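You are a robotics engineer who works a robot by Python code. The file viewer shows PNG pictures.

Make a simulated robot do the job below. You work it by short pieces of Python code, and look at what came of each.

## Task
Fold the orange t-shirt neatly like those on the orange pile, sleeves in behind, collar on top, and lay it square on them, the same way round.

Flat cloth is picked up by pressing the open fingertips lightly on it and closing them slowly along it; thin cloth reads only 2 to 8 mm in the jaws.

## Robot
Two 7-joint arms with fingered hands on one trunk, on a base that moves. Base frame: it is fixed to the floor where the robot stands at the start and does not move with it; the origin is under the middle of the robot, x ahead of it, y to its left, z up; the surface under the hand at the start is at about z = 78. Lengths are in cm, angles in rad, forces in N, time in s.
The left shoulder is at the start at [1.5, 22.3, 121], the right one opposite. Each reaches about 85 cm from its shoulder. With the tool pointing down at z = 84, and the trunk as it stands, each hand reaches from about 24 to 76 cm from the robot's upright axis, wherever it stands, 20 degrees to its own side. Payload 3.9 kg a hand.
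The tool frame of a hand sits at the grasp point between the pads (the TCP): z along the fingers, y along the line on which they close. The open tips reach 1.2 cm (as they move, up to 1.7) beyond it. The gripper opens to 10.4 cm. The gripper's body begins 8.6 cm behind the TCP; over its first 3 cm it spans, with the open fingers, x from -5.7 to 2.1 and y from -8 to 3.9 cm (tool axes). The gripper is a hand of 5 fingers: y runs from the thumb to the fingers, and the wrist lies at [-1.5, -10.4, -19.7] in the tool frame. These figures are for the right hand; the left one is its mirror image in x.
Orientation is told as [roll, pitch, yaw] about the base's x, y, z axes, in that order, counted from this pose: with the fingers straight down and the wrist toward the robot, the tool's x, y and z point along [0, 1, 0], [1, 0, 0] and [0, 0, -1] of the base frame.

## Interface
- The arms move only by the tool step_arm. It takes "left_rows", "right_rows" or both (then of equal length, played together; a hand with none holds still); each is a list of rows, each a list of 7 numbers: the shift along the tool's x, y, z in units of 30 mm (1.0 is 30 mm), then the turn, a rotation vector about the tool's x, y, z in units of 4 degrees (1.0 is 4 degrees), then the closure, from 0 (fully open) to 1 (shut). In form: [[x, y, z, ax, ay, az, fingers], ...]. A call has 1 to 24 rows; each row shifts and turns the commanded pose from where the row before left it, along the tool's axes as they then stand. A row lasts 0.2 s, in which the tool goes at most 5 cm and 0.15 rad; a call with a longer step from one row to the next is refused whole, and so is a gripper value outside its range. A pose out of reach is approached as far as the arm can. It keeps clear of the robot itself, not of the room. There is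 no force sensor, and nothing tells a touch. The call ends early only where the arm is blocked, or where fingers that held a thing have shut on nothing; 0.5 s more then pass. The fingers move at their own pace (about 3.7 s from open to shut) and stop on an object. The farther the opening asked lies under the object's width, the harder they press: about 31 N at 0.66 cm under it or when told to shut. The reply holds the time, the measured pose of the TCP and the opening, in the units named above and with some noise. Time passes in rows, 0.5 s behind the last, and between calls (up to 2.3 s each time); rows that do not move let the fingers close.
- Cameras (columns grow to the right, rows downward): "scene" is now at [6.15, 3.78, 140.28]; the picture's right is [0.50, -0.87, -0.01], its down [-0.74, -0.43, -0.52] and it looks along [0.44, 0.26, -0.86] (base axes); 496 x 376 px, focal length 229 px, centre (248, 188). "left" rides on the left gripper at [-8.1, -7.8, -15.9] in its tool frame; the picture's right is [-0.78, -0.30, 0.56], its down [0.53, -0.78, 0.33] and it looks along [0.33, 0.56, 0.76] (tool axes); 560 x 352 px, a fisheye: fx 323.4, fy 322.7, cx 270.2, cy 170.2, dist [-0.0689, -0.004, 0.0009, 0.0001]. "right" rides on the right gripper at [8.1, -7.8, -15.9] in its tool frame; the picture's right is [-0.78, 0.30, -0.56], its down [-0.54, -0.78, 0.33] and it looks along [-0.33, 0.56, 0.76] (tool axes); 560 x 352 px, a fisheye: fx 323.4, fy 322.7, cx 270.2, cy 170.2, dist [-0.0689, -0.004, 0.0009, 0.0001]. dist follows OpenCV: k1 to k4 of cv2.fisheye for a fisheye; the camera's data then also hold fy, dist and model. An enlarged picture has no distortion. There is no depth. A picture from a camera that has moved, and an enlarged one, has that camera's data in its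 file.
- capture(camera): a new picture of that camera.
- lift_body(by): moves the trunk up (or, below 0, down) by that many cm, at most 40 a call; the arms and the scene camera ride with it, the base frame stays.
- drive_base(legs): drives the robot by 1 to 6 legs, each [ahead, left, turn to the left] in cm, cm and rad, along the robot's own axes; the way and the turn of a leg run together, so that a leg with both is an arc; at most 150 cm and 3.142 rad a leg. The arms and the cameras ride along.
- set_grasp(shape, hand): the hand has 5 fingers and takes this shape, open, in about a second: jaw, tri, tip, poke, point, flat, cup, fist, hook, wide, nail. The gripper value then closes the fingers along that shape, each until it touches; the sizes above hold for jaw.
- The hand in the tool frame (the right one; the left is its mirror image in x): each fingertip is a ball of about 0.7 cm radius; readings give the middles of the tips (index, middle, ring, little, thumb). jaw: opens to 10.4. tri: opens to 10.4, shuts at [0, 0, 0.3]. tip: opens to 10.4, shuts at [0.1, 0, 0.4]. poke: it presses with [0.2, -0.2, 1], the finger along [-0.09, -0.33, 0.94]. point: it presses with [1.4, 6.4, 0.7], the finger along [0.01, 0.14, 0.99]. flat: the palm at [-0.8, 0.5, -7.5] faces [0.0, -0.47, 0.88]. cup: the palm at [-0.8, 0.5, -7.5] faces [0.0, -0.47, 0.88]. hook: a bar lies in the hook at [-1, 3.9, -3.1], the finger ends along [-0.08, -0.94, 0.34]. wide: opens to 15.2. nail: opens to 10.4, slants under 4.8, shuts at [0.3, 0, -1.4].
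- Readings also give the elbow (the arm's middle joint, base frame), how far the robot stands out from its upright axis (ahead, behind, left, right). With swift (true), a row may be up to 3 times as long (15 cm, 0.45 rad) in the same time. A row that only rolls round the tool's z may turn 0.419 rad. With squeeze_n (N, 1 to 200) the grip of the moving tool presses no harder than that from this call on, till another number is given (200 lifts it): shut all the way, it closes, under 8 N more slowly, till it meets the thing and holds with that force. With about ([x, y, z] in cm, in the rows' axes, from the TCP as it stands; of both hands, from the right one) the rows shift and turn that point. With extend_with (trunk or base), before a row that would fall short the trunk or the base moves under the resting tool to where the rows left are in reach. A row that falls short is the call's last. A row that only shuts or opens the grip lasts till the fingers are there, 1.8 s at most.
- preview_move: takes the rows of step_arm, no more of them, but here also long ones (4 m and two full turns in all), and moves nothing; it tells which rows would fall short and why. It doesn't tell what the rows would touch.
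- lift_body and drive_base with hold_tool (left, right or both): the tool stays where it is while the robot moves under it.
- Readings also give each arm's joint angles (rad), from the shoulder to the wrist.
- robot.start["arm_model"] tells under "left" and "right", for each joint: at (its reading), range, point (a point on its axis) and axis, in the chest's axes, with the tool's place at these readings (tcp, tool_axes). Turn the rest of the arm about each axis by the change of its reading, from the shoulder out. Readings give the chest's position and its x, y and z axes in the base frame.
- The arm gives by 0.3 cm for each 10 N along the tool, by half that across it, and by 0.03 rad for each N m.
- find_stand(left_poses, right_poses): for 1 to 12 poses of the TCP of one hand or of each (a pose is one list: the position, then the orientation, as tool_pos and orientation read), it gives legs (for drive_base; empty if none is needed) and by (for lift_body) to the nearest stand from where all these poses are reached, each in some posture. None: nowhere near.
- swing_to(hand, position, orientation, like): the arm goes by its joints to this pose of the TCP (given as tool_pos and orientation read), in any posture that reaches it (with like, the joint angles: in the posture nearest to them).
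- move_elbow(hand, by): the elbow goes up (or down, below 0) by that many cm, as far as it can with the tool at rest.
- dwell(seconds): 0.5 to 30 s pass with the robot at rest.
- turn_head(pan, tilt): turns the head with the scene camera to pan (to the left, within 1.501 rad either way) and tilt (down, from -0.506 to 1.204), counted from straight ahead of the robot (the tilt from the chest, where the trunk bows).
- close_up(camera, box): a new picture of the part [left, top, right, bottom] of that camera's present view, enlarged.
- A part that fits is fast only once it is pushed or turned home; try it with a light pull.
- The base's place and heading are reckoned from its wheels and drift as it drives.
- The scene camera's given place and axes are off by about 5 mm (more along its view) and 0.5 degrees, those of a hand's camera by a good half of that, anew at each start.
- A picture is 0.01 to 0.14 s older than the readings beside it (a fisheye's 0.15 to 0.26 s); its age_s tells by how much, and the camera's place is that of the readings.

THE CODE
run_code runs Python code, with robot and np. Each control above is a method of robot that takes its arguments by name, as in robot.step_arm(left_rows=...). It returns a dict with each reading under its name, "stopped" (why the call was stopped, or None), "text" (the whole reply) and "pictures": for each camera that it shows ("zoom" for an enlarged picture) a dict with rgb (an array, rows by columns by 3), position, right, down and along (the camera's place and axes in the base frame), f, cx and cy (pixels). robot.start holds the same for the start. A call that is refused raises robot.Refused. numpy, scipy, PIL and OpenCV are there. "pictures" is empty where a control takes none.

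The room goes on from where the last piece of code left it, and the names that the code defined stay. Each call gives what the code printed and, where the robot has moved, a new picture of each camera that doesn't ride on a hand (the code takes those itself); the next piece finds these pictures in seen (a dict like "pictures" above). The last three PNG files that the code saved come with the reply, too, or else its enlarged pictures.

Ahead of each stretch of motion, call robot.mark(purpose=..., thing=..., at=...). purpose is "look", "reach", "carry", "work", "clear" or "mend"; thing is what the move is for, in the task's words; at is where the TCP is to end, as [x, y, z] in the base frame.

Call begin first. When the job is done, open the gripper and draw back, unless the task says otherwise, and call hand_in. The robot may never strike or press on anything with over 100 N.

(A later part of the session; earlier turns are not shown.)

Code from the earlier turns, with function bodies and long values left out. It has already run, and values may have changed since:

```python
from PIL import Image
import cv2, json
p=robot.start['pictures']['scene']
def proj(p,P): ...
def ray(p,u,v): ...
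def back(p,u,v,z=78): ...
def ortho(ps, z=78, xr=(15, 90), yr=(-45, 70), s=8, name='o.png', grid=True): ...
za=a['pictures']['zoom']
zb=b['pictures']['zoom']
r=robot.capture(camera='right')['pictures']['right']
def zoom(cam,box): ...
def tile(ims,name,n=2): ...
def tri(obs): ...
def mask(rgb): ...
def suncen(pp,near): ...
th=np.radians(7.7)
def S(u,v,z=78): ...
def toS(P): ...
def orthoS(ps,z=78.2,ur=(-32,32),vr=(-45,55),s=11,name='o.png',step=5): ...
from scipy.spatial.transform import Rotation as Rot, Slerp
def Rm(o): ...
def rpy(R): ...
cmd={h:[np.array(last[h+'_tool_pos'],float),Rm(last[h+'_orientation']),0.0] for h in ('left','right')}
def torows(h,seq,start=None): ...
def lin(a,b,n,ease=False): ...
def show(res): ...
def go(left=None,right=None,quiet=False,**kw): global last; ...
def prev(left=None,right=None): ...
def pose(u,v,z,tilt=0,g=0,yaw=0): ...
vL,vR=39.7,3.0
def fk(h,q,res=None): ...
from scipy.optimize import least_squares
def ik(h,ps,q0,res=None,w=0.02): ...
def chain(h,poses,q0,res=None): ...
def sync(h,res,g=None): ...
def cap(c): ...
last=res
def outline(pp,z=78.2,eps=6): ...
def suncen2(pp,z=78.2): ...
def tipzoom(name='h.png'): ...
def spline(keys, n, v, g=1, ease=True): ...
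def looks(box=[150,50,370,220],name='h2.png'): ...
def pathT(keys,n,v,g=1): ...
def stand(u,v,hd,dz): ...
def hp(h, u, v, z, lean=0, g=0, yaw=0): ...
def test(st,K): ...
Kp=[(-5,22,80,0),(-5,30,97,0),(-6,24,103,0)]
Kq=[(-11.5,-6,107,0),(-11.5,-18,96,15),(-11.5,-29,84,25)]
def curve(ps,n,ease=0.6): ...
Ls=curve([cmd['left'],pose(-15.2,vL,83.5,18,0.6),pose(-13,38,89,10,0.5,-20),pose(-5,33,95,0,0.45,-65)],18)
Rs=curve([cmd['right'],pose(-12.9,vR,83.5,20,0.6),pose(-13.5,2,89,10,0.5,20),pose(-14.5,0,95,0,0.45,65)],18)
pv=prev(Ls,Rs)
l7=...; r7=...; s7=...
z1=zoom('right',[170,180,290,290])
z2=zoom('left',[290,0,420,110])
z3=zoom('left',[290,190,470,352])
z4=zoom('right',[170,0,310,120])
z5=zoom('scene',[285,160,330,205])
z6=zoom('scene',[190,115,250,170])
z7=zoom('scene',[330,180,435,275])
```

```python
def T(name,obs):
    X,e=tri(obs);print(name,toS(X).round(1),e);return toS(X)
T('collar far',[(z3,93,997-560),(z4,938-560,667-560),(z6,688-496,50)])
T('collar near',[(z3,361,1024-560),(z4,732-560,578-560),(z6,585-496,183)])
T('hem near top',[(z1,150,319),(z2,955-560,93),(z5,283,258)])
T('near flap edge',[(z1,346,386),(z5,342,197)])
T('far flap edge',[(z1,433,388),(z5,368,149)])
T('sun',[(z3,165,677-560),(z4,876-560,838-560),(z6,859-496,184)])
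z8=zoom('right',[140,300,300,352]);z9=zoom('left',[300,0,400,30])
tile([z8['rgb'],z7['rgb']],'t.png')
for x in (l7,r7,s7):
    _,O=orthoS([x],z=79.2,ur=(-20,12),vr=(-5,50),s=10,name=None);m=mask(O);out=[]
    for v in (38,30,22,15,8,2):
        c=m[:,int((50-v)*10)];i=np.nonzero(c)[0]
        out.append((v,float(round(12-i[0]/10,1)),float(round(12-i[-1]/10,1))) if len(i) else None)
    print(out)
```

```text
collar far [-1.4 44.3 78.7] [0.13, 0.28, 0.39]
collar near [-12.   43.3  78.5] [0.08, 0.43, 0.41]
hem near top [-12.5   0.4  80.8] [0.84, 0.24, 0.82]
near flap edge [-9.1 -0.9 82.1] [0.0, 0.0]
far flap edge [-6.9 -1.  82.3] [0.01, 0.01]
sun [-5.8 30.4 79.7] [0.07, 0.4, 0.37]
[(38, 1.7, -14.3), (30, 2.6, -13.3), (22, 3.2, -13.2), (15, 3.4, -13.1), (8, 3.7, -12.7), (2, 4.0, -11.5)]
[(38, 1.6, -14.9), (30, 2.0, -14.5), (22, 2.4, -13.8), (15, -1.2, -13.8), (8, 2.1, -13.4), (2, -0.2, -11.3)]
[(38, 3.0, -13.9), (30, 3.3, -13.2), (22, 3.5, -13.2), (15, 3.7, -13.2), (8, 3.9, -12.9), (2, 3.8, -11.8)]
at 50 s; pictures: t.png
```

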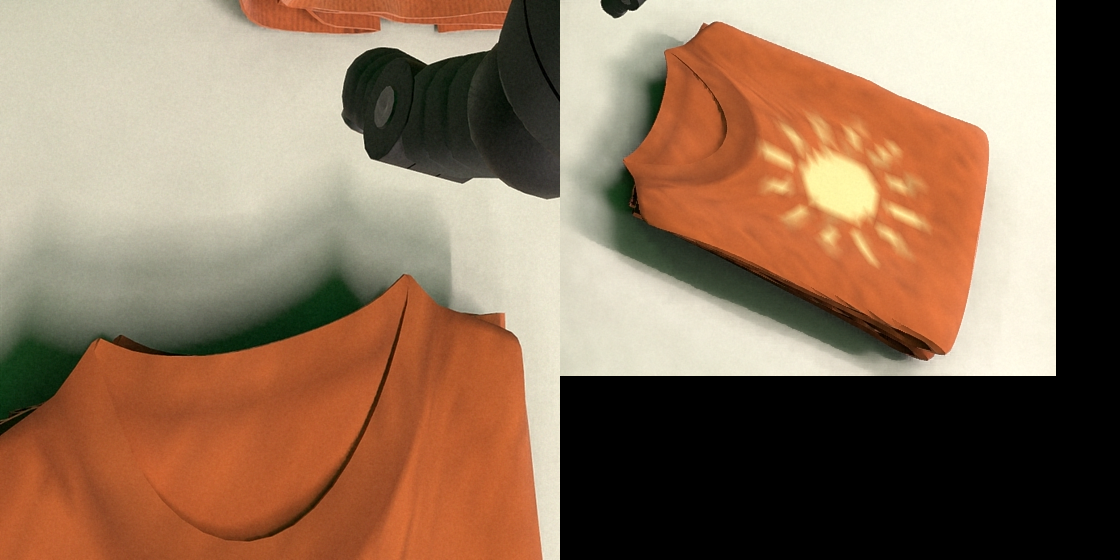

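```python
# calibrate scene camera (rotation + shift in camera axes) on hand-camera points
Pw=[S(-16.55,0,78.2),S(0.22,31.17,78.37),S(5.5,45.1,78.3),S(-5.5,45.1,78.3),S(26.45,33.9,78.3),S(-25.9,33.9,78.3),S(16.9,26.1,78.3),S(-16.6,26.0,78.3)]
uvs=[(378,342),tuple(suncen(za,[54,31.4,78])),(111,110),(77,162),(231,44),(78,309),(257,94),(169,270)]
def adj(pp,x):
    M=np.array([pp['right'],pp['down'],pp['along']]).T;M2=M@Rot.from_rotvec(x[:3]).as_matrix()
    q=dict(pp);q['right'],q['down'],q['along']=M2.T;q['position']=pp['position']+M@x[3:];return q
f=lambda x:np.r_[(proj(adj(za,x),np.array(Pw))-np.array(uvs)).ravel()/1.5,x[:3]/0.009,x[3:]/[.5,.5,.9]]
sol=least_squares(f,np.zeros(6));XS=sol.x;print(XS.round(4),sol.fun.round(1))
SC=lambda pp:adj(pp,XS)
big=cv2.resize(r['rgb'][220:352,220:370],None,fx=6,fy=6,interpolation=cv2.INTER_CUBIC);Image.fromarray(big).save('c.png')
T('pile collar far',[(z8,406,274),(SC(z7),106,50),(SC(zb),105,87)])
T('pile collar near',[(z8,99,338),(SC(z7),64,160),(SC(zb),88,182)])
T('pile neck low',[(z8,256,540),(SC(z7),166,128),(SC(zb),169,152)])
T('pile far-left hem',[(z8,505,313),(SC(z7),143,24),(SC(zb),130,57)])
T('pile near right',[(SC(z7),388,353),(SC(zb),383,314)])
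T('pile sun',[(SC(z7),280,187),(SC(zb),269,184)])
```

```text
[-1.1000e-03 -2.3000e-03 -6.3000e-03  2.6870e-01 -5.3600e-02  1.2123e+00] [-0.2  0.4 -0.3  0.8  0.1  0.  -0.4 -0.2 -0.6 -0.2  0.6 -0.2 -0.3  0.2
  0.9 -0.8 -0.1 -0.3 -0.7  0.5 -0.1  1.3]
pile collar far [-7.9 -8.6 81.6] [0.18, 0.24, 0.12]
pile collar near [-17.5  -8.8  81.4] [0.18, 0.25, 0.32]
pile neck low [-14.2 -13.3  84.8] [0.26, 0.47, 0.31]
pile far-left hem [ -3.2 -10.5  80.5] [0.17, 0.07, 0.16]
pile near right [-19.3 -30.8  80.7] [0.01, 0.01]
pile sun [-11.5 -22.5  80.7] [0.02, 0.02]
at 50 s; pictures: c.png
```

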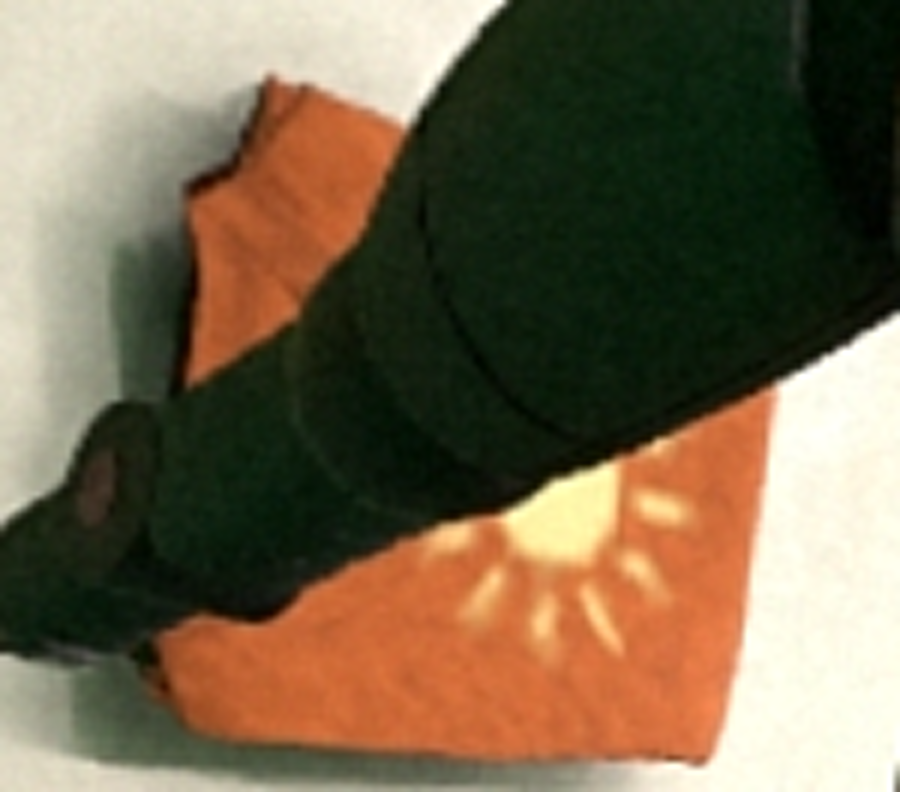

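```python
def test(st,K):
    for h,du,dv,q0 in (('left',5.8,0.9,[1.16,0.47,-1.34,0.61,2.0,-1.18,-1.53]),('right',-5.8,-0.9,[1.09,-0.1,-1.34,0.8,1.57,-0.98,-1.06])):
        q=np.array(q0);out=[]
        for uc,v,z,ln in K:
            q,e,m=ik(h,hp(h,uc+du,v+dv,z,ln,0,3),q,st);out.append((round(e,1),round(m,2)))
        print('  ',h,[(float(a),float(b)) for a,b in out],q.round(2))
Kp=[(-5.3,21.1,79,0),(-5.5,23,92,0),(-6,22,105,0)]
Kq=[(-11.8,-6,105,5),(-11.8,-18,96,15),(-11.5,-29,84,25)]
for s in [(-57.5,4,0,0),(-55,4,0,0),(-55,6,0,0),(-54,4,0,0)]:
    print(s);test(stand(*s),Kp)
for s in [(-55,-12,0,0),(-55,-12,-10,0),(-55,-10,-15,0),(-56,-10,-20,0),(-56,-14,-15,0)]:
    print(s);test(stand(*s),Kq)
print([back(p,300,325,z).round(1) for z in (120,100,78)])
```

```text
(-57.5, 4, 0, 0)
   left [(0.0, 0.48), (0.0, 0.62), (0.0, 0.52)] [ 1.49  0.58 -1.21  0.99  1.91 -1.49 -1.1 ]
   right [(0.0, 0.3), (0.0, 0.34), (0.0, 0.39)] [ 1.53 -0.02 -1.35  1.17  1.72 -1.17 -0.49]
(-55, 4, 0, 0)
   left [(0.0, 0.75), (0.0, 0.66), (0.0, 0.55)] [ 1.47  0.66 -1.22  1.17  1.92 -1.45 -1.02]
   right [(0.0, 0.36), (0.0, 0.38), (0.0, 0.42)] [ 1.53  0.02 -1.36  1.3   1.69 -1.15 -0.39]
(-55, 6, 0, 0)
   left [(0.0, 0.77), (0.0, 0.68), (0.0, 0.57)] [ 1.47  0.63 -1.21  1.18  1.91 -1.44 -0.98]
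   right [(0.0, 0.42), (0.0, 0.44), (0.0, 0.48)] [ 1.52  0.08 -1.35  1.36  1.69 -1.16 -0.39]
(-54, 4, 0, 0)
   left [(0.0, 0.77), (0.0, 0.67), (0.0, 0.57)] [ 1.46  0.69 -1.22  1.23  1.93 -1.44 -1.  ]
   right [(0.0, 0.38), (0.0, 0.39), (0.0, 0.43)] [ 1.53  0.03 -1.37  1.34  1.68 -1.14 -0.35]
(-55, -12, 0, 0)
   left [(0.0, 0.69), (0.0, 0.56), (1.0, 0.0)] [ 1.29 -0.4  -1.57  0.46  1.47 -1.2  -0.67]
   right [(0.0, 0.66), (0.0, 0.58), (0.0, 0.72)] [ 0.37  0.79 -0.52  1.58  1.92 -1.28 -1.44]
(-55, -12, -10, 0)
   left [(0.0, 0.71), (0.0, 0.75), (0.0, 0.27)] [ 1.26 -0.13 -1.46  0.75  1.33 -1.25 -0.48]
   right [(0.0, 0.65), (0.0, 0.74), (0.0, 0.68)] [ 0.63  0.64 -0.77  1.42  1.93 -1.33 -1.48]
(-55, -10, -15, 0)
   left [(0.0, 0.73), (0.0, 0.76), (0.0, 0.34)] [ 1.26 -0.06 -1.45  0.8   1.32 -1.25 -0.42]
   right [(0.0, 0.6), (0.0, 0.8), (0.0, 0.62)] [ 0.74  0.57 -0.86  1.29  1.96 -1.39 -1.54]
(-56, -10, -20, 0)
   left [(0.0, 0.73), (0.0, 0.76), (0.0, 0.47)] [ 1.26  0.07 -1.44  0.89  1.32 -1.25 -0.36]
   right [(0.0, 0.49), (0.0, 0.76), (0.0, 0.57)] [ 0.84  0.44 -0.95  1.14  1.96 -1.43 -1.59]
(-56, -14, -15, 0)
   left [(0.0, 0.7), (0.0, 0.75), (0.0, 0.47)] [ 1.26  0.07 -1.45  0.94  1.33 -1.26 -0.4 ]
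   right [(0.0, 0.49), (0.0, 0.82), (0.0, 0.67)] [ 0.74  0.5  -0.88  1.3   1.91 -1.34 -1.48]
[array([  8.1,   0.5, 120. ]), array([ 10. ,  -2.7, 100. ]), array([12.1, -6.2, 78. ])]
at 50 s; pictures: none, as the robot has not moved
```

```python
YW=3
robot.mark(purpose='reach',thing='middle of the folded strip of the orange t-shirt',at=S(0.45,22,79.5).tolist())
Ls=curve([cmd['left'],hp('left',0.45,23.5,91,0,0.42,YW)],10)
Rs=curve([cmd['right'],hp('right',-12.6,8.5,91,0,0.42,YW)],10)
pv=prev(Ls,Rs)
if 'every row is in reach' in pv['text']:
    res=go(Ls,Rs);print(toS(res['left_elbow']),toS(res['right_elbow']))
    l8=cap('left')
    res=robot.drive_base(legs=[[1.5,8.6,0]],hold_tool='left');last=res
    for h in cmd: sync(h,res)
    show(res);print(toS(res['left_elbow']),toS([*res['robot x, y, heading'][:2],0]),res['robot x, y, heading'])
    l9,r9,s9,s9b=looks([180,90,400,260])
    o=[orthoS([x],z=79.3,name=None,vr=(-8,52),ur=(-24,12),s=10)[0] for x in (l9,r9,SC(s9))];tile(o,'o.png')
```

```text
every row is in reach
left fingertips at the last pose, as now bent (base frame): [[55.1, 20.1, 90.7], [56.9, 20.4, 90.7], [58.4, 20.7, 91.1], [59.9, 20.7, 92.3], [54.4, 27.2, 90.8]]
right fingertips at the last pose, as now bent (base frame): [[42.9, 10.6, 90.6], [44.6, 10.8, 90.6], [46.2, 11.2, 91.0], [47.6, 11.7, 92.2], [44.8, 3.5, 90.7]]
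left S [ 0.38 23.44 91.09] err [-0.06 -0.07  0.09] ori [-0.002, 0.0, -1.384] w 5.83 q [1.096, 0.466, -0.506, 0.731, 1.314, -1.674, -1.487]
right S [-12.64   8.44  90.97] err [-0.03 -0.07 -0.03] ori [0.0, 0.002, 1.758] w 5.89 q [1.485, 0.11, -1.754, 1.299, 1.871, -0.784, -0.593]
t 52.6 stopped None
[-28.99241957  31.11514273 108.6       ] [-23.28093882 -28.89118183 117.4       ]
left S [ 0.36 23.62 91.12] err [0. 0. 0.] ori [-0.002, 0.0, -1.379] w 5.83 q [0.983, 0.403, -0.511, 1.018, 1.288, -1.63, -1.239]
right S [-11.12  17.18  90.99] err [0. 0. 0.] ori [0.0, 0.002, 1.759] w 5.89 q [1.485, 0.11, -1.754, 1.299, 1.873, -0.784, -0.593]
t 55.1 stopped None
[-28.46430817  38.00652128 105.2       ] [-55.93883172   4.07174479   0.        ] [1.82, -3.01, 0.142]
at 55 s; pictures: scene, h2.png, o.png
```

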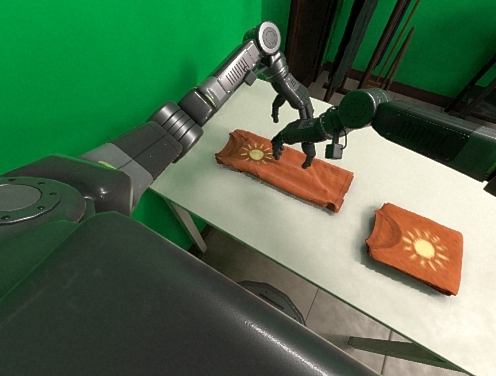

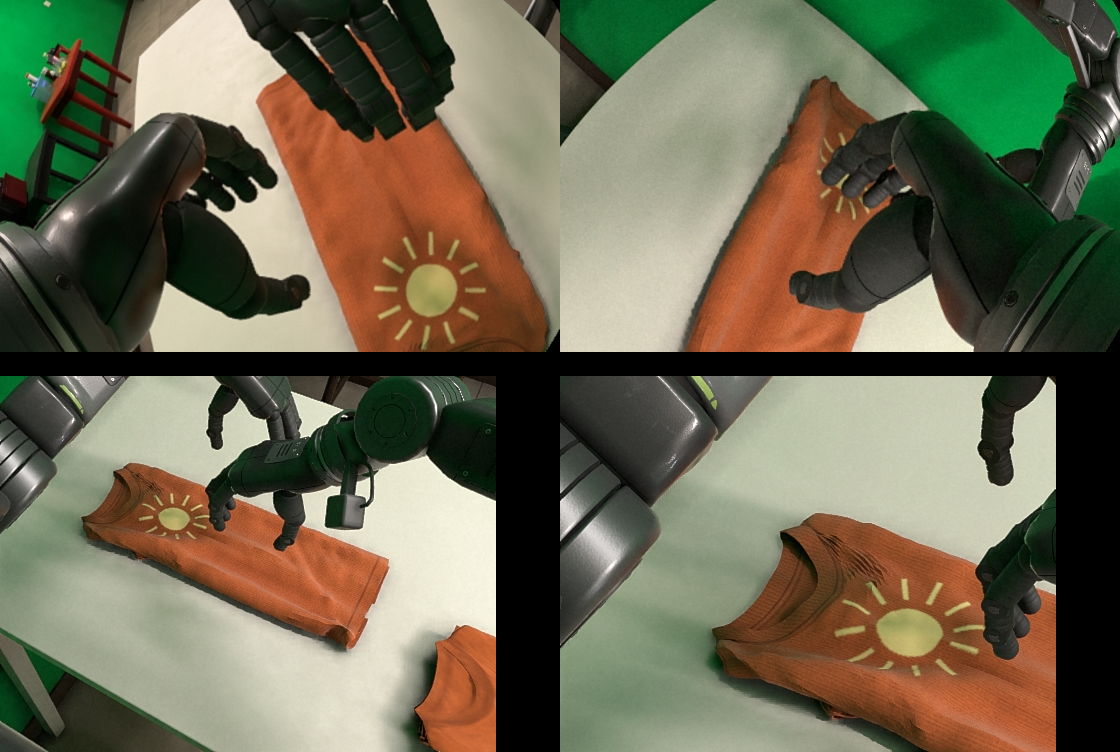

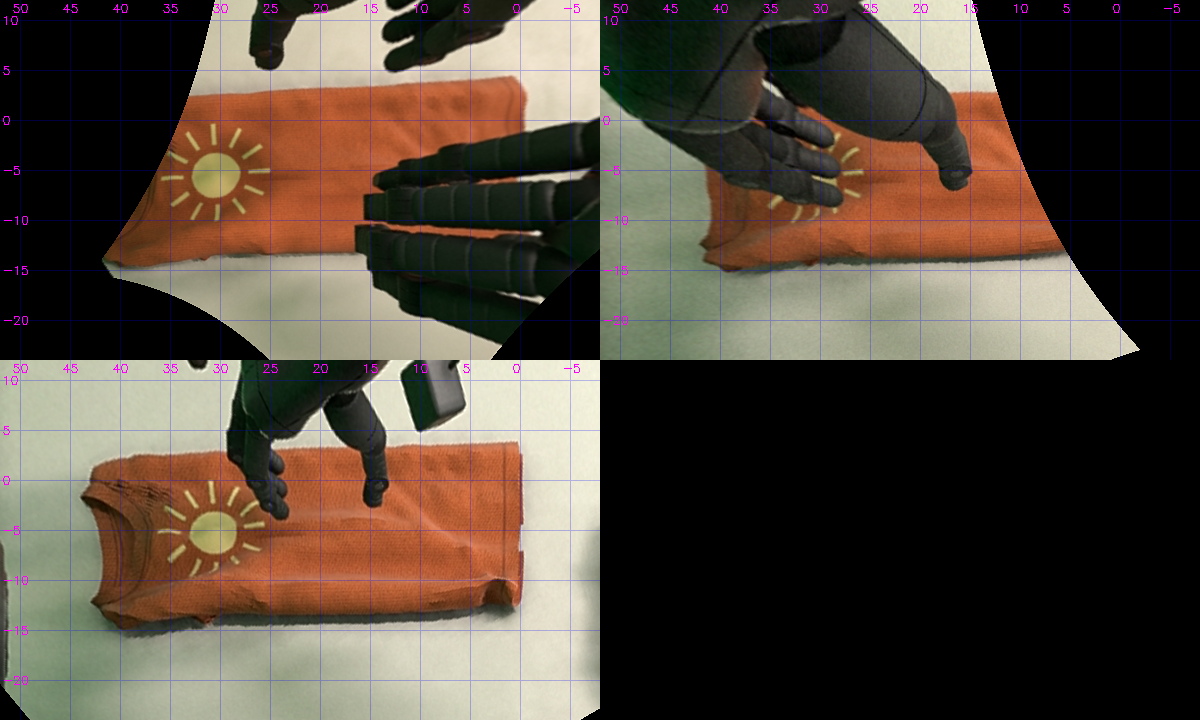

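```python
uL,uR,wL,wR=0.3,-11.2,22.0,20.2
Ls=curve([cmd['left'],hp('left',uL,wL,83.5,0,0.42,YW),hp('left',uL,wL,80.6,0,0.42,YW)],9)+lin(hp('left',uL,wL,80.6,0,0.42,YW),hp('left',uL,wL,79.25,0,0.42,YW),4)
Rs=curve([cmd['right'],hp('right',uR,wR,83.5,0,0.42,YW),hp('right',uR,wR,80.6,0,0.42,YW)],9)+lin(hp('right',uR,wR,80.6,0,0.42,YW),hp('right',uR,wR,79.3,0,0.42,YW),4)
pv=prev(Ls,Rs)
if 'every row is in reach' in pv['text']:
    res=go(Ls,Rs);print(res['left_fingertips'],res['right_fingertips'])
    a_=zoom('left',[170,90,430,350]);b_=zoom('right',[110,90,370,350]);s_=zoom('scene',[205,110,365,230]);tile([a_['rgb'],b_['rgb'],s_['rgb']],'h.png')
```

```text
every row is in reach
left fingertips at the last pose, as now bent (base frame): [[55.2, 18.7, 78.8], [56.9, 19.0, 78.8], [58.6, 19.3, 79.2], [60.0, 19.2, 80.4], [54.5, 26.1, 78.9]]
right fingertips at the last pose, as now bent (base frame): [[42.7, 22.5, 78.9], [44.4, 22.9, 78.9], [46.1, 23.2, 79.3], [47.4, 23.7, 80.5], [44.7, 15.4, 79.0]]
left S [ 0.36 22.02 79.45] err [0.06 0.03 0.2 ] ori [0.0, -0.004, -1.379] w 5.86 q [0.906, 0.3, -0.539, 0.752, 1.239, -1.426, -1.466]
right S [-11.18  20.36  79.54] err [-0.    0.16  0.24] ori [-0.002, -0.002, 1.759] w 5.92 q [1.159, -0.047, -1.611, 0.979, 1.665, -0.796, -0.773]
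t 58.2 stopped None
[[-0.57, 3.66, 0.37], [1.17, 3.59, 0.36], [2.69, 3.77, 0.04], [4.24, 3.95, -1.17], [-0.04, -3.82, 0.3]] [[0.6, 3.59, 0.41], [-1.12, 3.68, 0.29], [-2.79, 3.77, 0.03], [-4.28, 3.93, -1.14], [-0.02, -3.98, 0.28]]
at 58 s; pictures: scene, h.png
```

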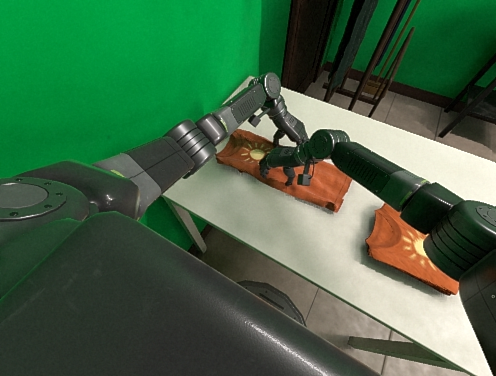

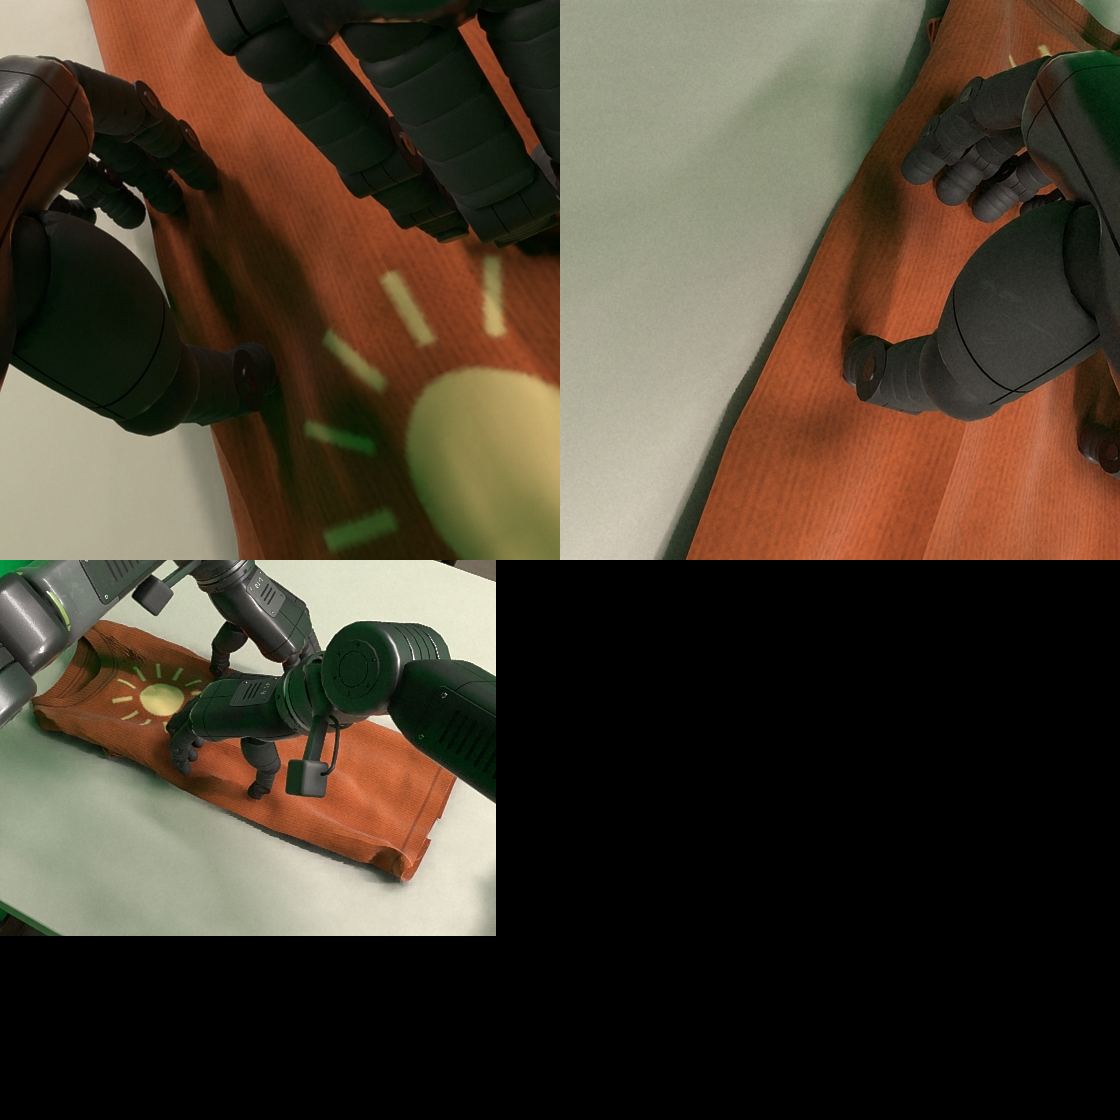

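```python
robot.mark(purpose='work',thing='pinch the orange t-shirt across its middle',at=S(uL,wL,79.4).tolist())
gs=list(np.linspace(0.42,1,15)[1:])+[1,1]
res=go([hp('left',uL,wL,79.12,0,g,YW) for g in gs],[hp('right',uR,wR,79.2,0,g,YW) for g in gs])
print(res['left_fingertips'],res['right_fingertips'])
a_=zoom('left',[170,90,430,350]);b_=zoom('right',[110,90,370,350]);s_=zoom('scene',[205,110,365,230]);tile([a_['rgb'],b_['rgb'],s_['rgb'],orthoS([SC(s_)],z=79.3,name=None,vr=(-4,48),ur=(-24,12),s=10)[0]],'h.png')
```

```text
left S [ 0.42 21.96 79.36] err [ 0.12 -0.02  0.24] ori [0.0, -0.004, -1.379] w 0.81 q [0.906, 0.3, -0.539, 0.749, 1.239, -1.424, -1.468]
right S [-11.12  20.32  79.49] err [0.07 0.13 0.29] ori [-0.002, -0.003, 1.759] w 0.68 q [1.159, -0.045, -1.611, 0.977, 1.667, -0.796, -0.775]
t 64.7 stopped None
[[-1.41, 1.01, 0.28], [1.06, 1.3, 0.29], [2.77, 0.78, 0.0], [4.24, 0.9, -1.13], [-0.35, -0.53, 0.07]] [[0.69, 1.39, 0.42], [-1.01, 1.01, 0.21], [-2.81, 0.53, 0.0], [-4.37, 0.75, -1.23], [0.29, -0.46, 0.02]]
at 65 s; pictures: scene, h.png
```

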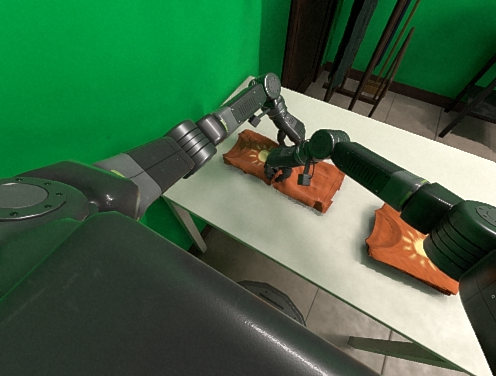

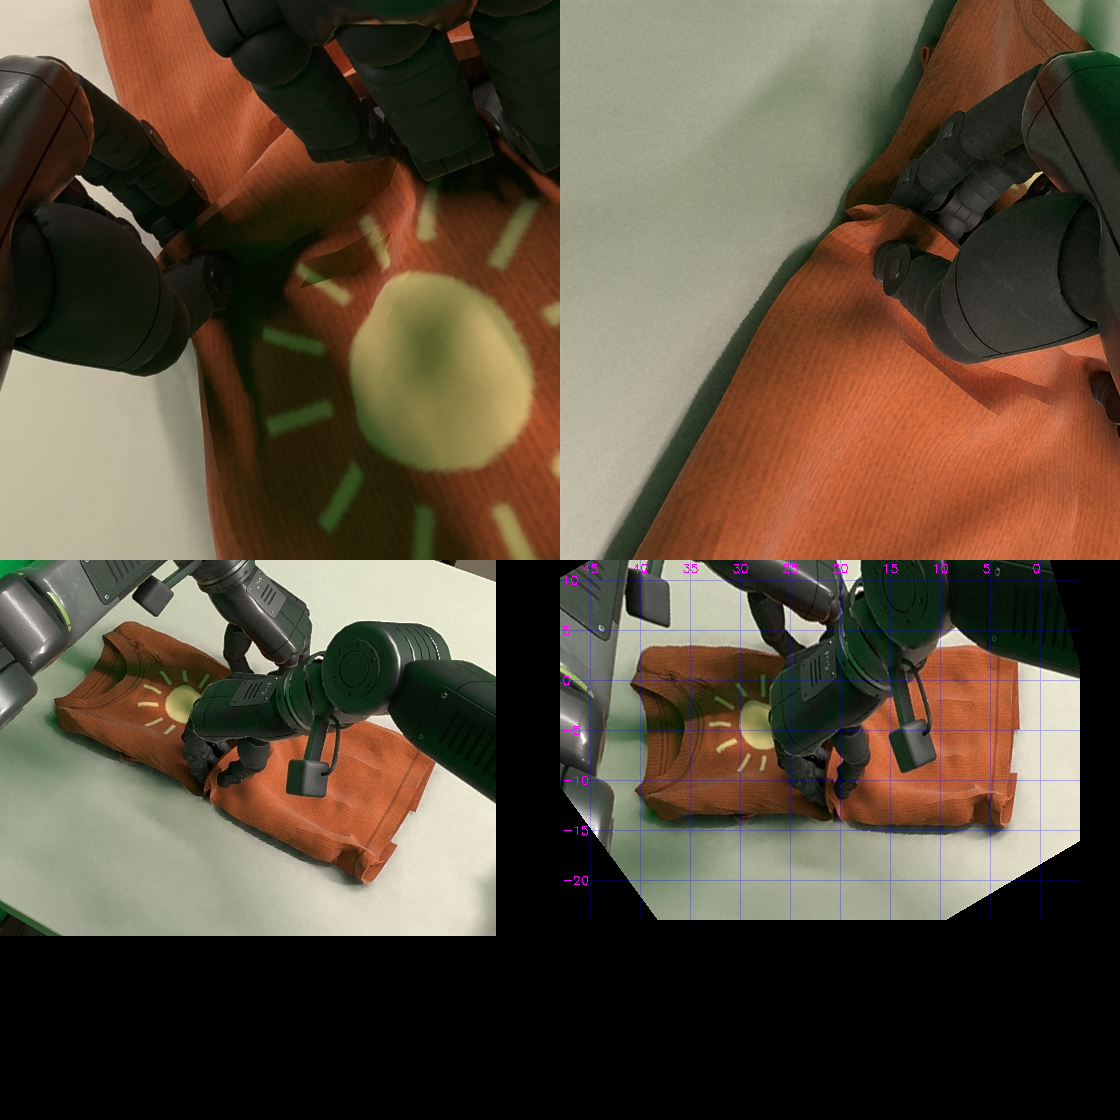

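```python
robot.mark(purpose='mend',thing='square the cross fold of the orange t-shirt',at=S(uL,20.7,79.4).tolist())
gs=list(np.linspace(0.93,0.42,11)[1:])+[0.42]
Ls=[hp('left',uL,wL,79.25,0,g,YW) for g in gs];Rs=[hp('right',uR,wR,79.3,0,g,YW) for g in gs]
Ls+=curve([Ls[-1],hp('left',uL,wL,81,0,0.42,YW),hp('left',uL,21.3,81.8,0,0.42,YW)],4);Rs+=[Rs[-1]]*4
res=go(Ls,Rs)
print(res['left_fingertips'],res['right_fingertips'])
a_=zoom('left',[170,90,430,350]);b_=zoom('right',[110,90,370,350]);s_=zoom('scene',[205,110,365,230]);tile([a_['rgb'],b_['rgb'],s_['rgb'],orthoS([SC(s_)],z=79.3,name=None,vr=(-4,48),ur=(-24,12),s=10)[0]],'h.png')
la,ra=cap('left'),cap('right')
o=[orthoS([x],z=79.2,name=None,vr=(-4,48),ur=(-20,8),s=20,step=2)[0] for x in (SC(s_),la)];tile(o,'o.png',1)
```

```text
left S [ 0.27 21.34 81.8 ] err [-0.03  0.03 -0.  ] ori [-0.002, 0.0, -1.379] w 4.25 q [0.902, 0.316, -0.538, 0.85, 1.234, -1.466, -1.384]
right S [-11.17  20.33  79.48] err [0.02 0.13 0.18] ori [-0.002, -0.002, 1.761] w 2.7 q [1.161, -0.045, -1.613, 0.981, 1.667, -0.796, -0.771]
t 69.9 stopped None
[[-0.56, 3.03, 0.42], [1.07, 3.12, 0.42], [2.69, 3.03, 0.14], [4.3, 3.43, -1.16], [0.01, -3.11, 0.26]] [[0.69, 1.89, 0.27], [-1.04, 2.06, 0.44], [-2.79, 1.63, 0.01], [-4.36, 1.86, -1.17], [-0.08, -1.66, 0.15]]
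at 70 s; pictures: scene, h.png, o.png
```

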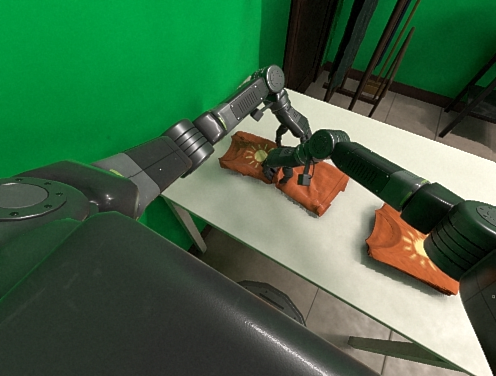

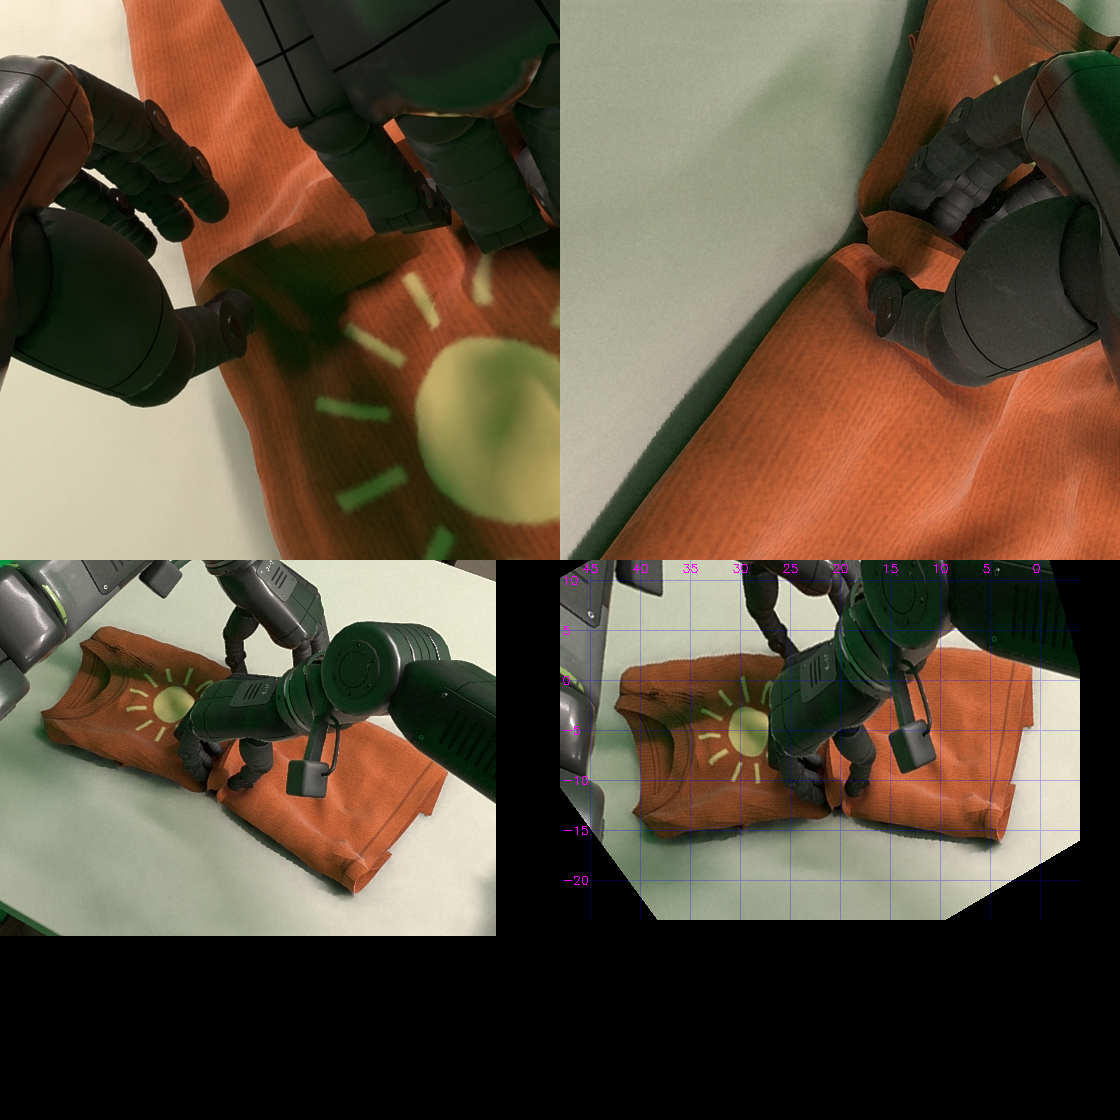

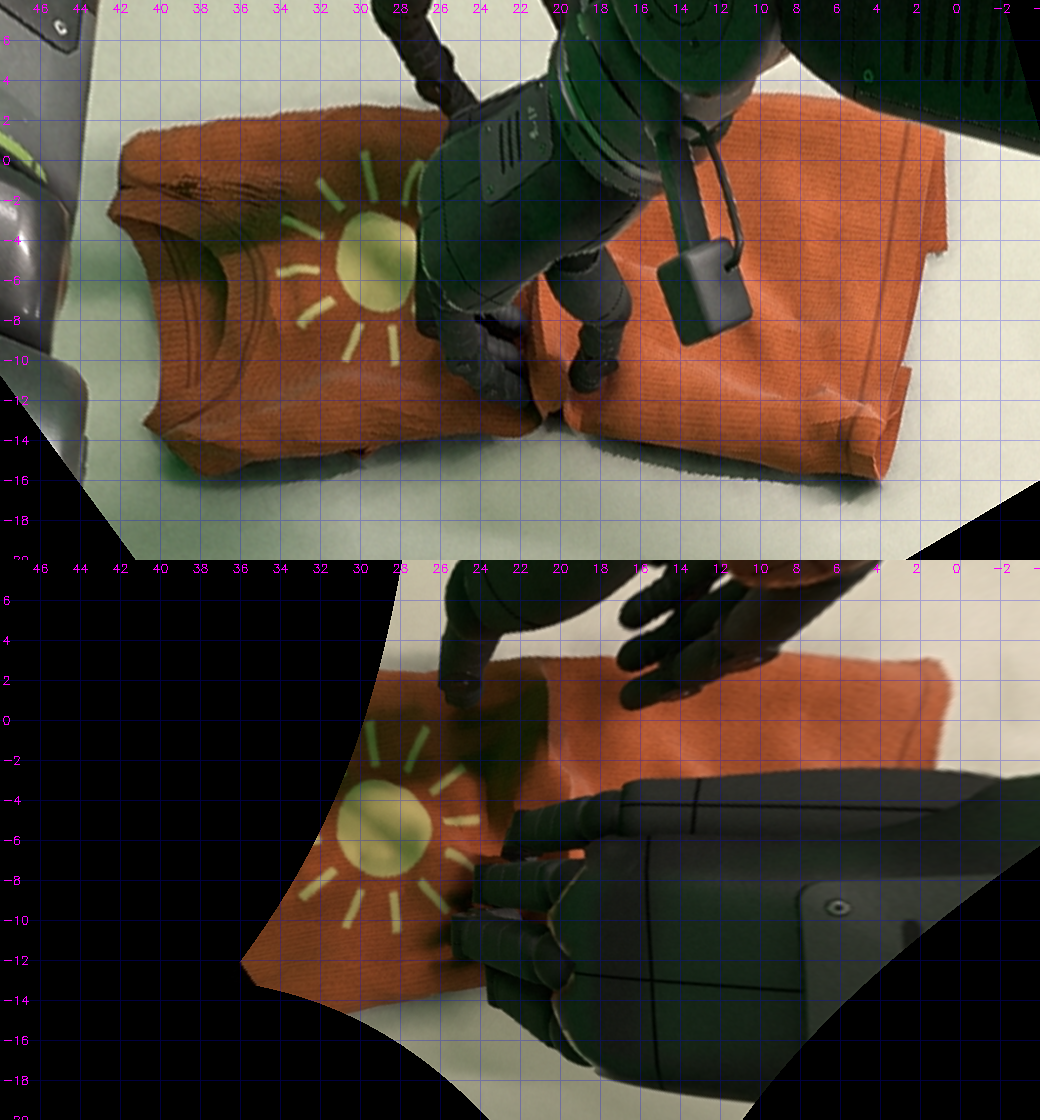

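```python
res=robot.dwell(seconds=0.5);last=res;show(res);print(res['left_fingertips'],res['right_fingertips'])
def view3():
    a_=zoom('left',[170,90,430,350]);b_=zoom('right',[110,90,370,350]);s_=zoom('scene',[205,110,365,230]);tile([a_['rgb'],b_['rgb']],'h.png')
    la,ra=cap('left'),cap('right')
    o=[orthoS([x],z=79.2,name=None,vr=(-4,48),ur=(-20,8),s=20,step=2)[0] for x in (SC(s_),la)];tile(o,'o.png',1);return a_,b_,s_,la,ra
vw=view3()
```

```text
left S [ 0.28 21.37 81.79] err [-0.03  0.06 -0.01] ori [-0.002, 0.0, -1.379] w 6.04 q [0.902, 0.318, -0.538, 0.85, 1.234, -1.466, -1.384]
right S [-11.16  20.33  79.48] err [0.03 0.13 0.18] ori [-0.002, 0.0, 1.761] w 2.73 q [1.161, -0.045, -1.613, 0.981, 1.667, -0.798, -0.771]
t 70.8 stopped None
[[-0.54, 3.66, 0.33], [1.18, 3.6, 0.49], [2.71, 3.66, 0.08], [4.29, 3.95, -1.17], [-0.1, -3.78, 0.29]] [[0.69, 1.89, 0.27], [-1.08, 2.09, 0.29], [-2.86, 1.56, 0.0], [-4.34, 1.67, -1.24], [0.02, -1.91, 0.17]]
at 71 s; pictures: scene, h.png, o.png
```

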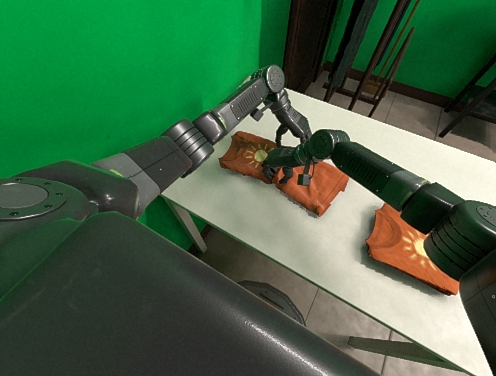

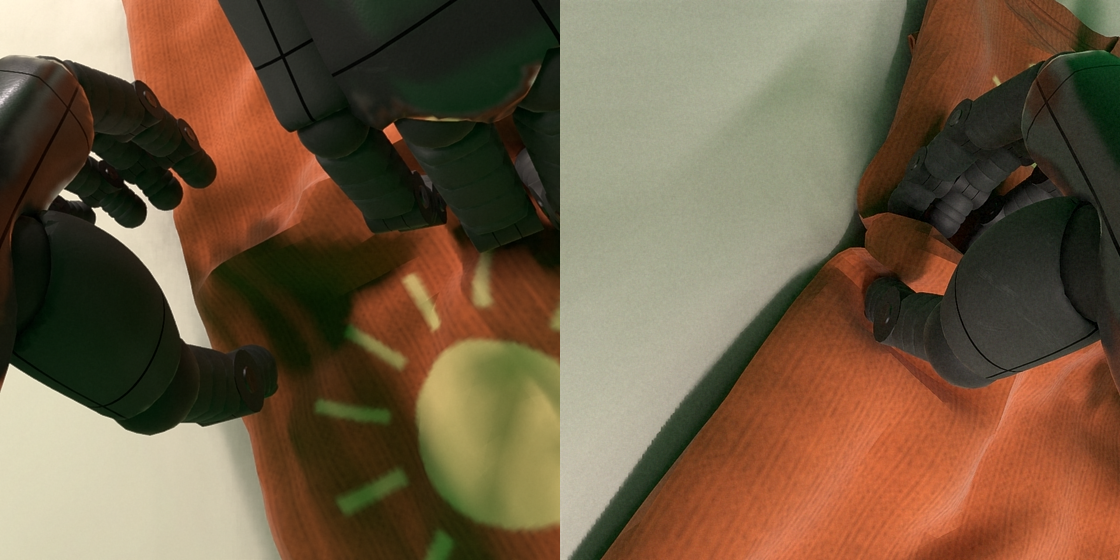

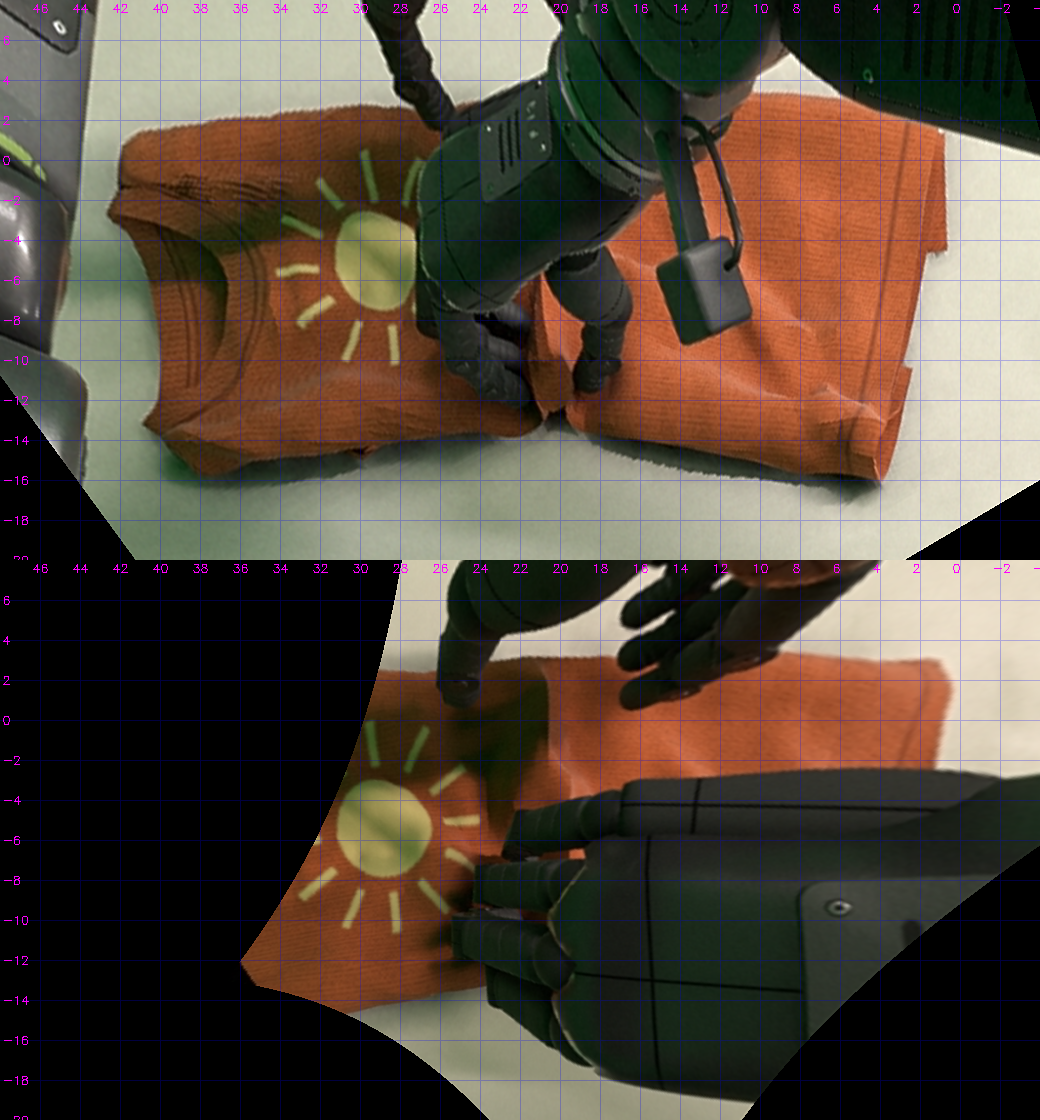

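```python
wL=20.35
Ls=curve([cmd['left'],hp('left',uL,wL,81.2,0,0.42,YW),hp('left',uL,wL,79.15,0,0.42,YW)],6);Ls+=[Ls[-1]]
Rs=[hp('right',uR,wR,79.25,0,0.72,YW)]*7
gl=list(np.linspace(0.42,1,15)[1:])+[1,1];gr=list(np.clip(gl,0.72,1))
Ls+=[hp('left',uL,wL,79.12,0,g,YW) for g in gl];Rs+=[hp('right',uR,wR,79.2,0,g,YW) for g in gr]
res=go(Ls,Rs);print(res['left_fingertips'],res['right_fingertips'])
vw=view3()
```

```text
left S [ 0.31 20.28 79.39] err [ 0.02 -0.07  0.27] ori [-0.002, -0.005, -1.38] w 0.99 q [0.899, 0.276, -0.543, 0.766, 1.223, -1.415, -1.44]
right S [-11.13  20.27  79.45] err [0.06 0.08 0.25] ori [-0.002, -0.002, 1.759] w 0.78 q [1.159, -0.045, -1.611, 0.977, 1.667, -0.796, -0.775]
t 78.7 stopped None
[[-0.07, 1.41, 0.34], [1.21, 1.18, 0.3], [2.74, 0.92, 0.06], [4.25, 1.02, -1.29], [0.15, -0.39, 0.04]] [[0.98, 1.13, 0.31], [-1.13, 1.19, 0.34], [-2.81, 0.72, 0.04], [-4.19, 0.96, -1.17], [0.26, -0.44, 0.08]]
at 79 s; pictures: scene, h.png, o.png
```

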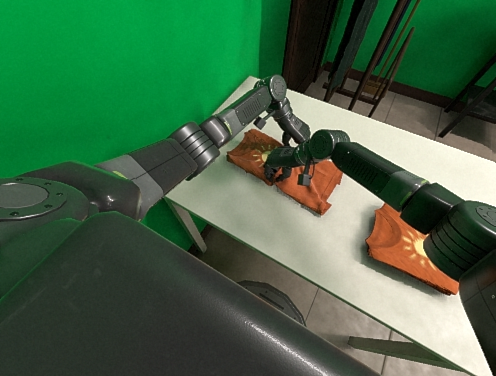

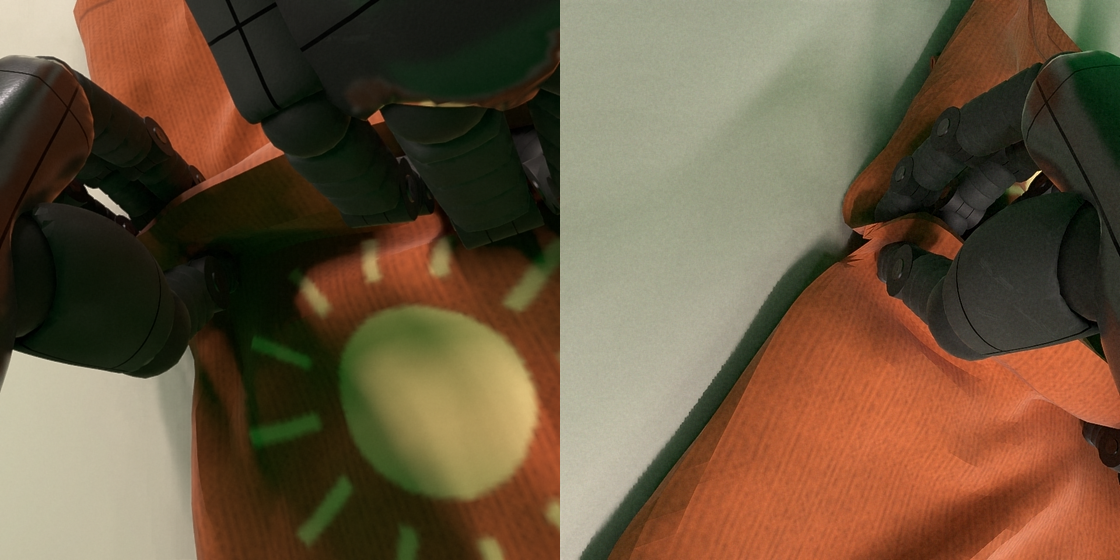

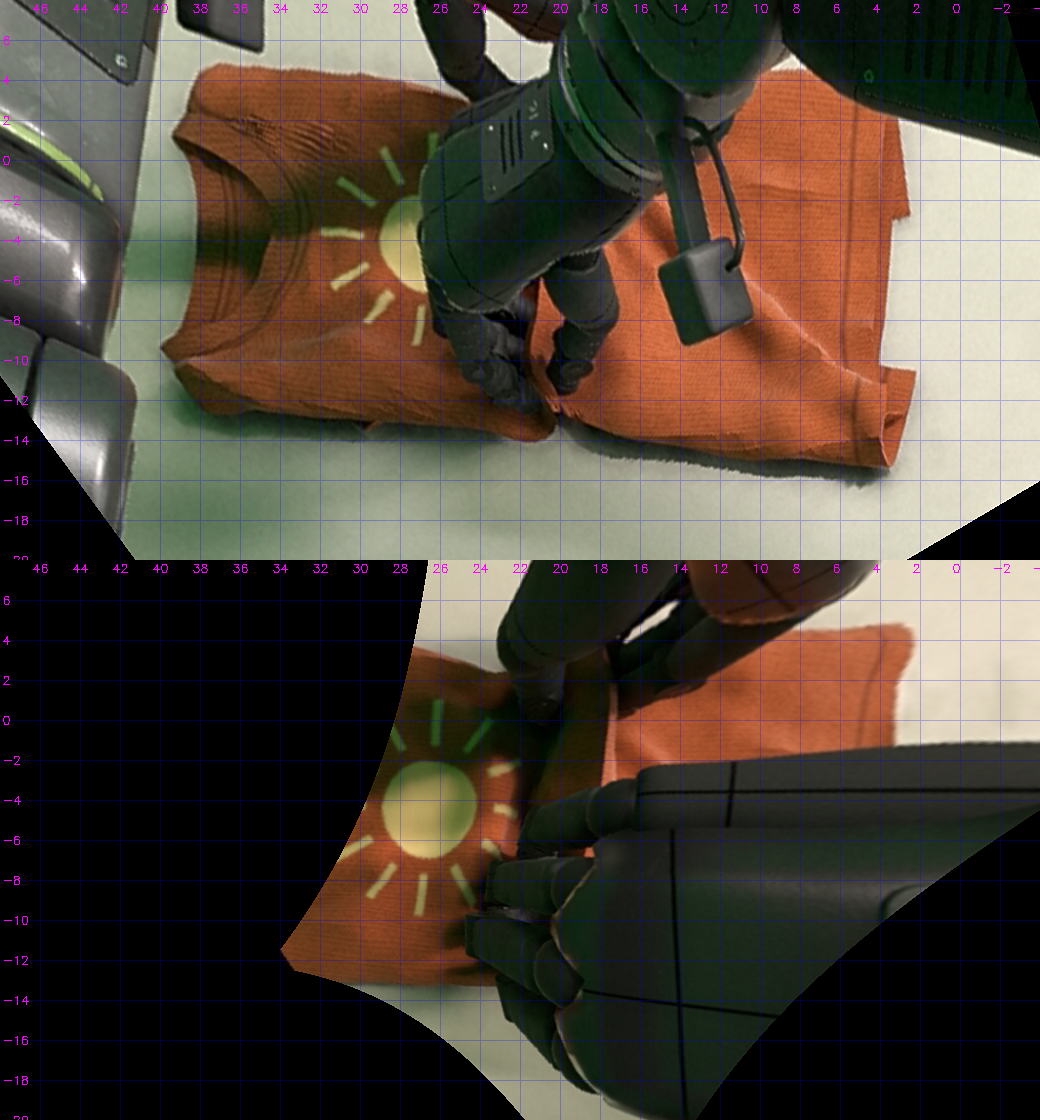

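```python
o=[orthoS([SC(x)],z=81.3,name=None,vr=(-36,-4),ur=(-26,2),s=18,step=2)[0] for x in (zb,z7)];tile(o,'o.png')
def both(uc,v,z,ln=0,g=1,skew=1.4,half=5.75,dz=0):
    return hp('left',uc+half,v+skew/2,z+dz,ln,g,YW),hp('right',uc-half,v-skew/2,z,ln,g,YW)
def two(keys,n,ease=0.6):
    ks=[both(*k) for k in keys]
    return curve([cmd['left']]+[k[0] for k in ks],n,ease),curve([cmd['right']]+[k[1] for k in ks],n,ease)
Ls,Rs=two([(-5.45,20.6,83,0,1,0.4),(-5.6,22,92,0,1,1.0),(-6.5,20,103.5,0,1,1.4)],20)
pv=prev(Ls,Rs)
if 'every row is in reach' in pv['text']:
    robot.mark(purpose='work',thing='fold the orange t-shirt in half, hem behind',at=Ls[-1][0].tolist())
    res=go(Ls,Rs);print(toS(res['left_elbow']),res['left_fingertips'],res['right_fingertips'])
    l_,r_=cap('left'),cap('right');s_=zoom('scene',[200,50,380,210]);tile([l_['rgb'],r_['rgb'],s_['rgb']],'h.png')
```

```text
every row is in reach
left fingertips at the last pose, as now bent (base frame): [[54.5, 19.5, 103.2], [55.7, 20.0, 103.2], [57.2, 20.5, 103.4], [58.7, 20.7, 104.7], [54.3, 21.3, 103.5]]
right fingertips at the last pose, as now bent (base frame): [[42.0, 19.0, 103.2], [43.9, 19.4, 103.2], [45.7, 19.2, 103.4], [47.0, 19.7, 104.7], [42.9, 17.6, 103.4]]
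left S [ -0.73  20.73 103.53] err [0.02 0.04 0.03] ori [-0.002, 0.0, -1.381] w 0.84 q [1.131, 0.377, -0.464, 1.175, 1.316, -1.813, -0.984]
right S [-12.26  19.32 103.49] err [-0.01  0.02 -0.01] ori [0.0, 0.002, 1.759] w 0.74 q [1.557, 0.084, -1.456, 1.349, 1.756, -1.072, -0.408]
t 83.1 stopped None
[-26.04044465  37.27516254 109.2       ] [[-0.11, 1.29, 0.39], [1.22, 1.32, 0.28], [2.74, 0.92, 0.06], [4.3, 0.97, -1.24], [-0.02, -0.29, 0.0]] [[0.93, 1.24, 0.46], [-1.13, 1.19, 0.34], [-2.78, 0.69, -0.04], [-4.19, 0.96, -1.17], [0.26, -0.44, 0.08]]
at 83 s; pictures: scene, o.png, h.png
```

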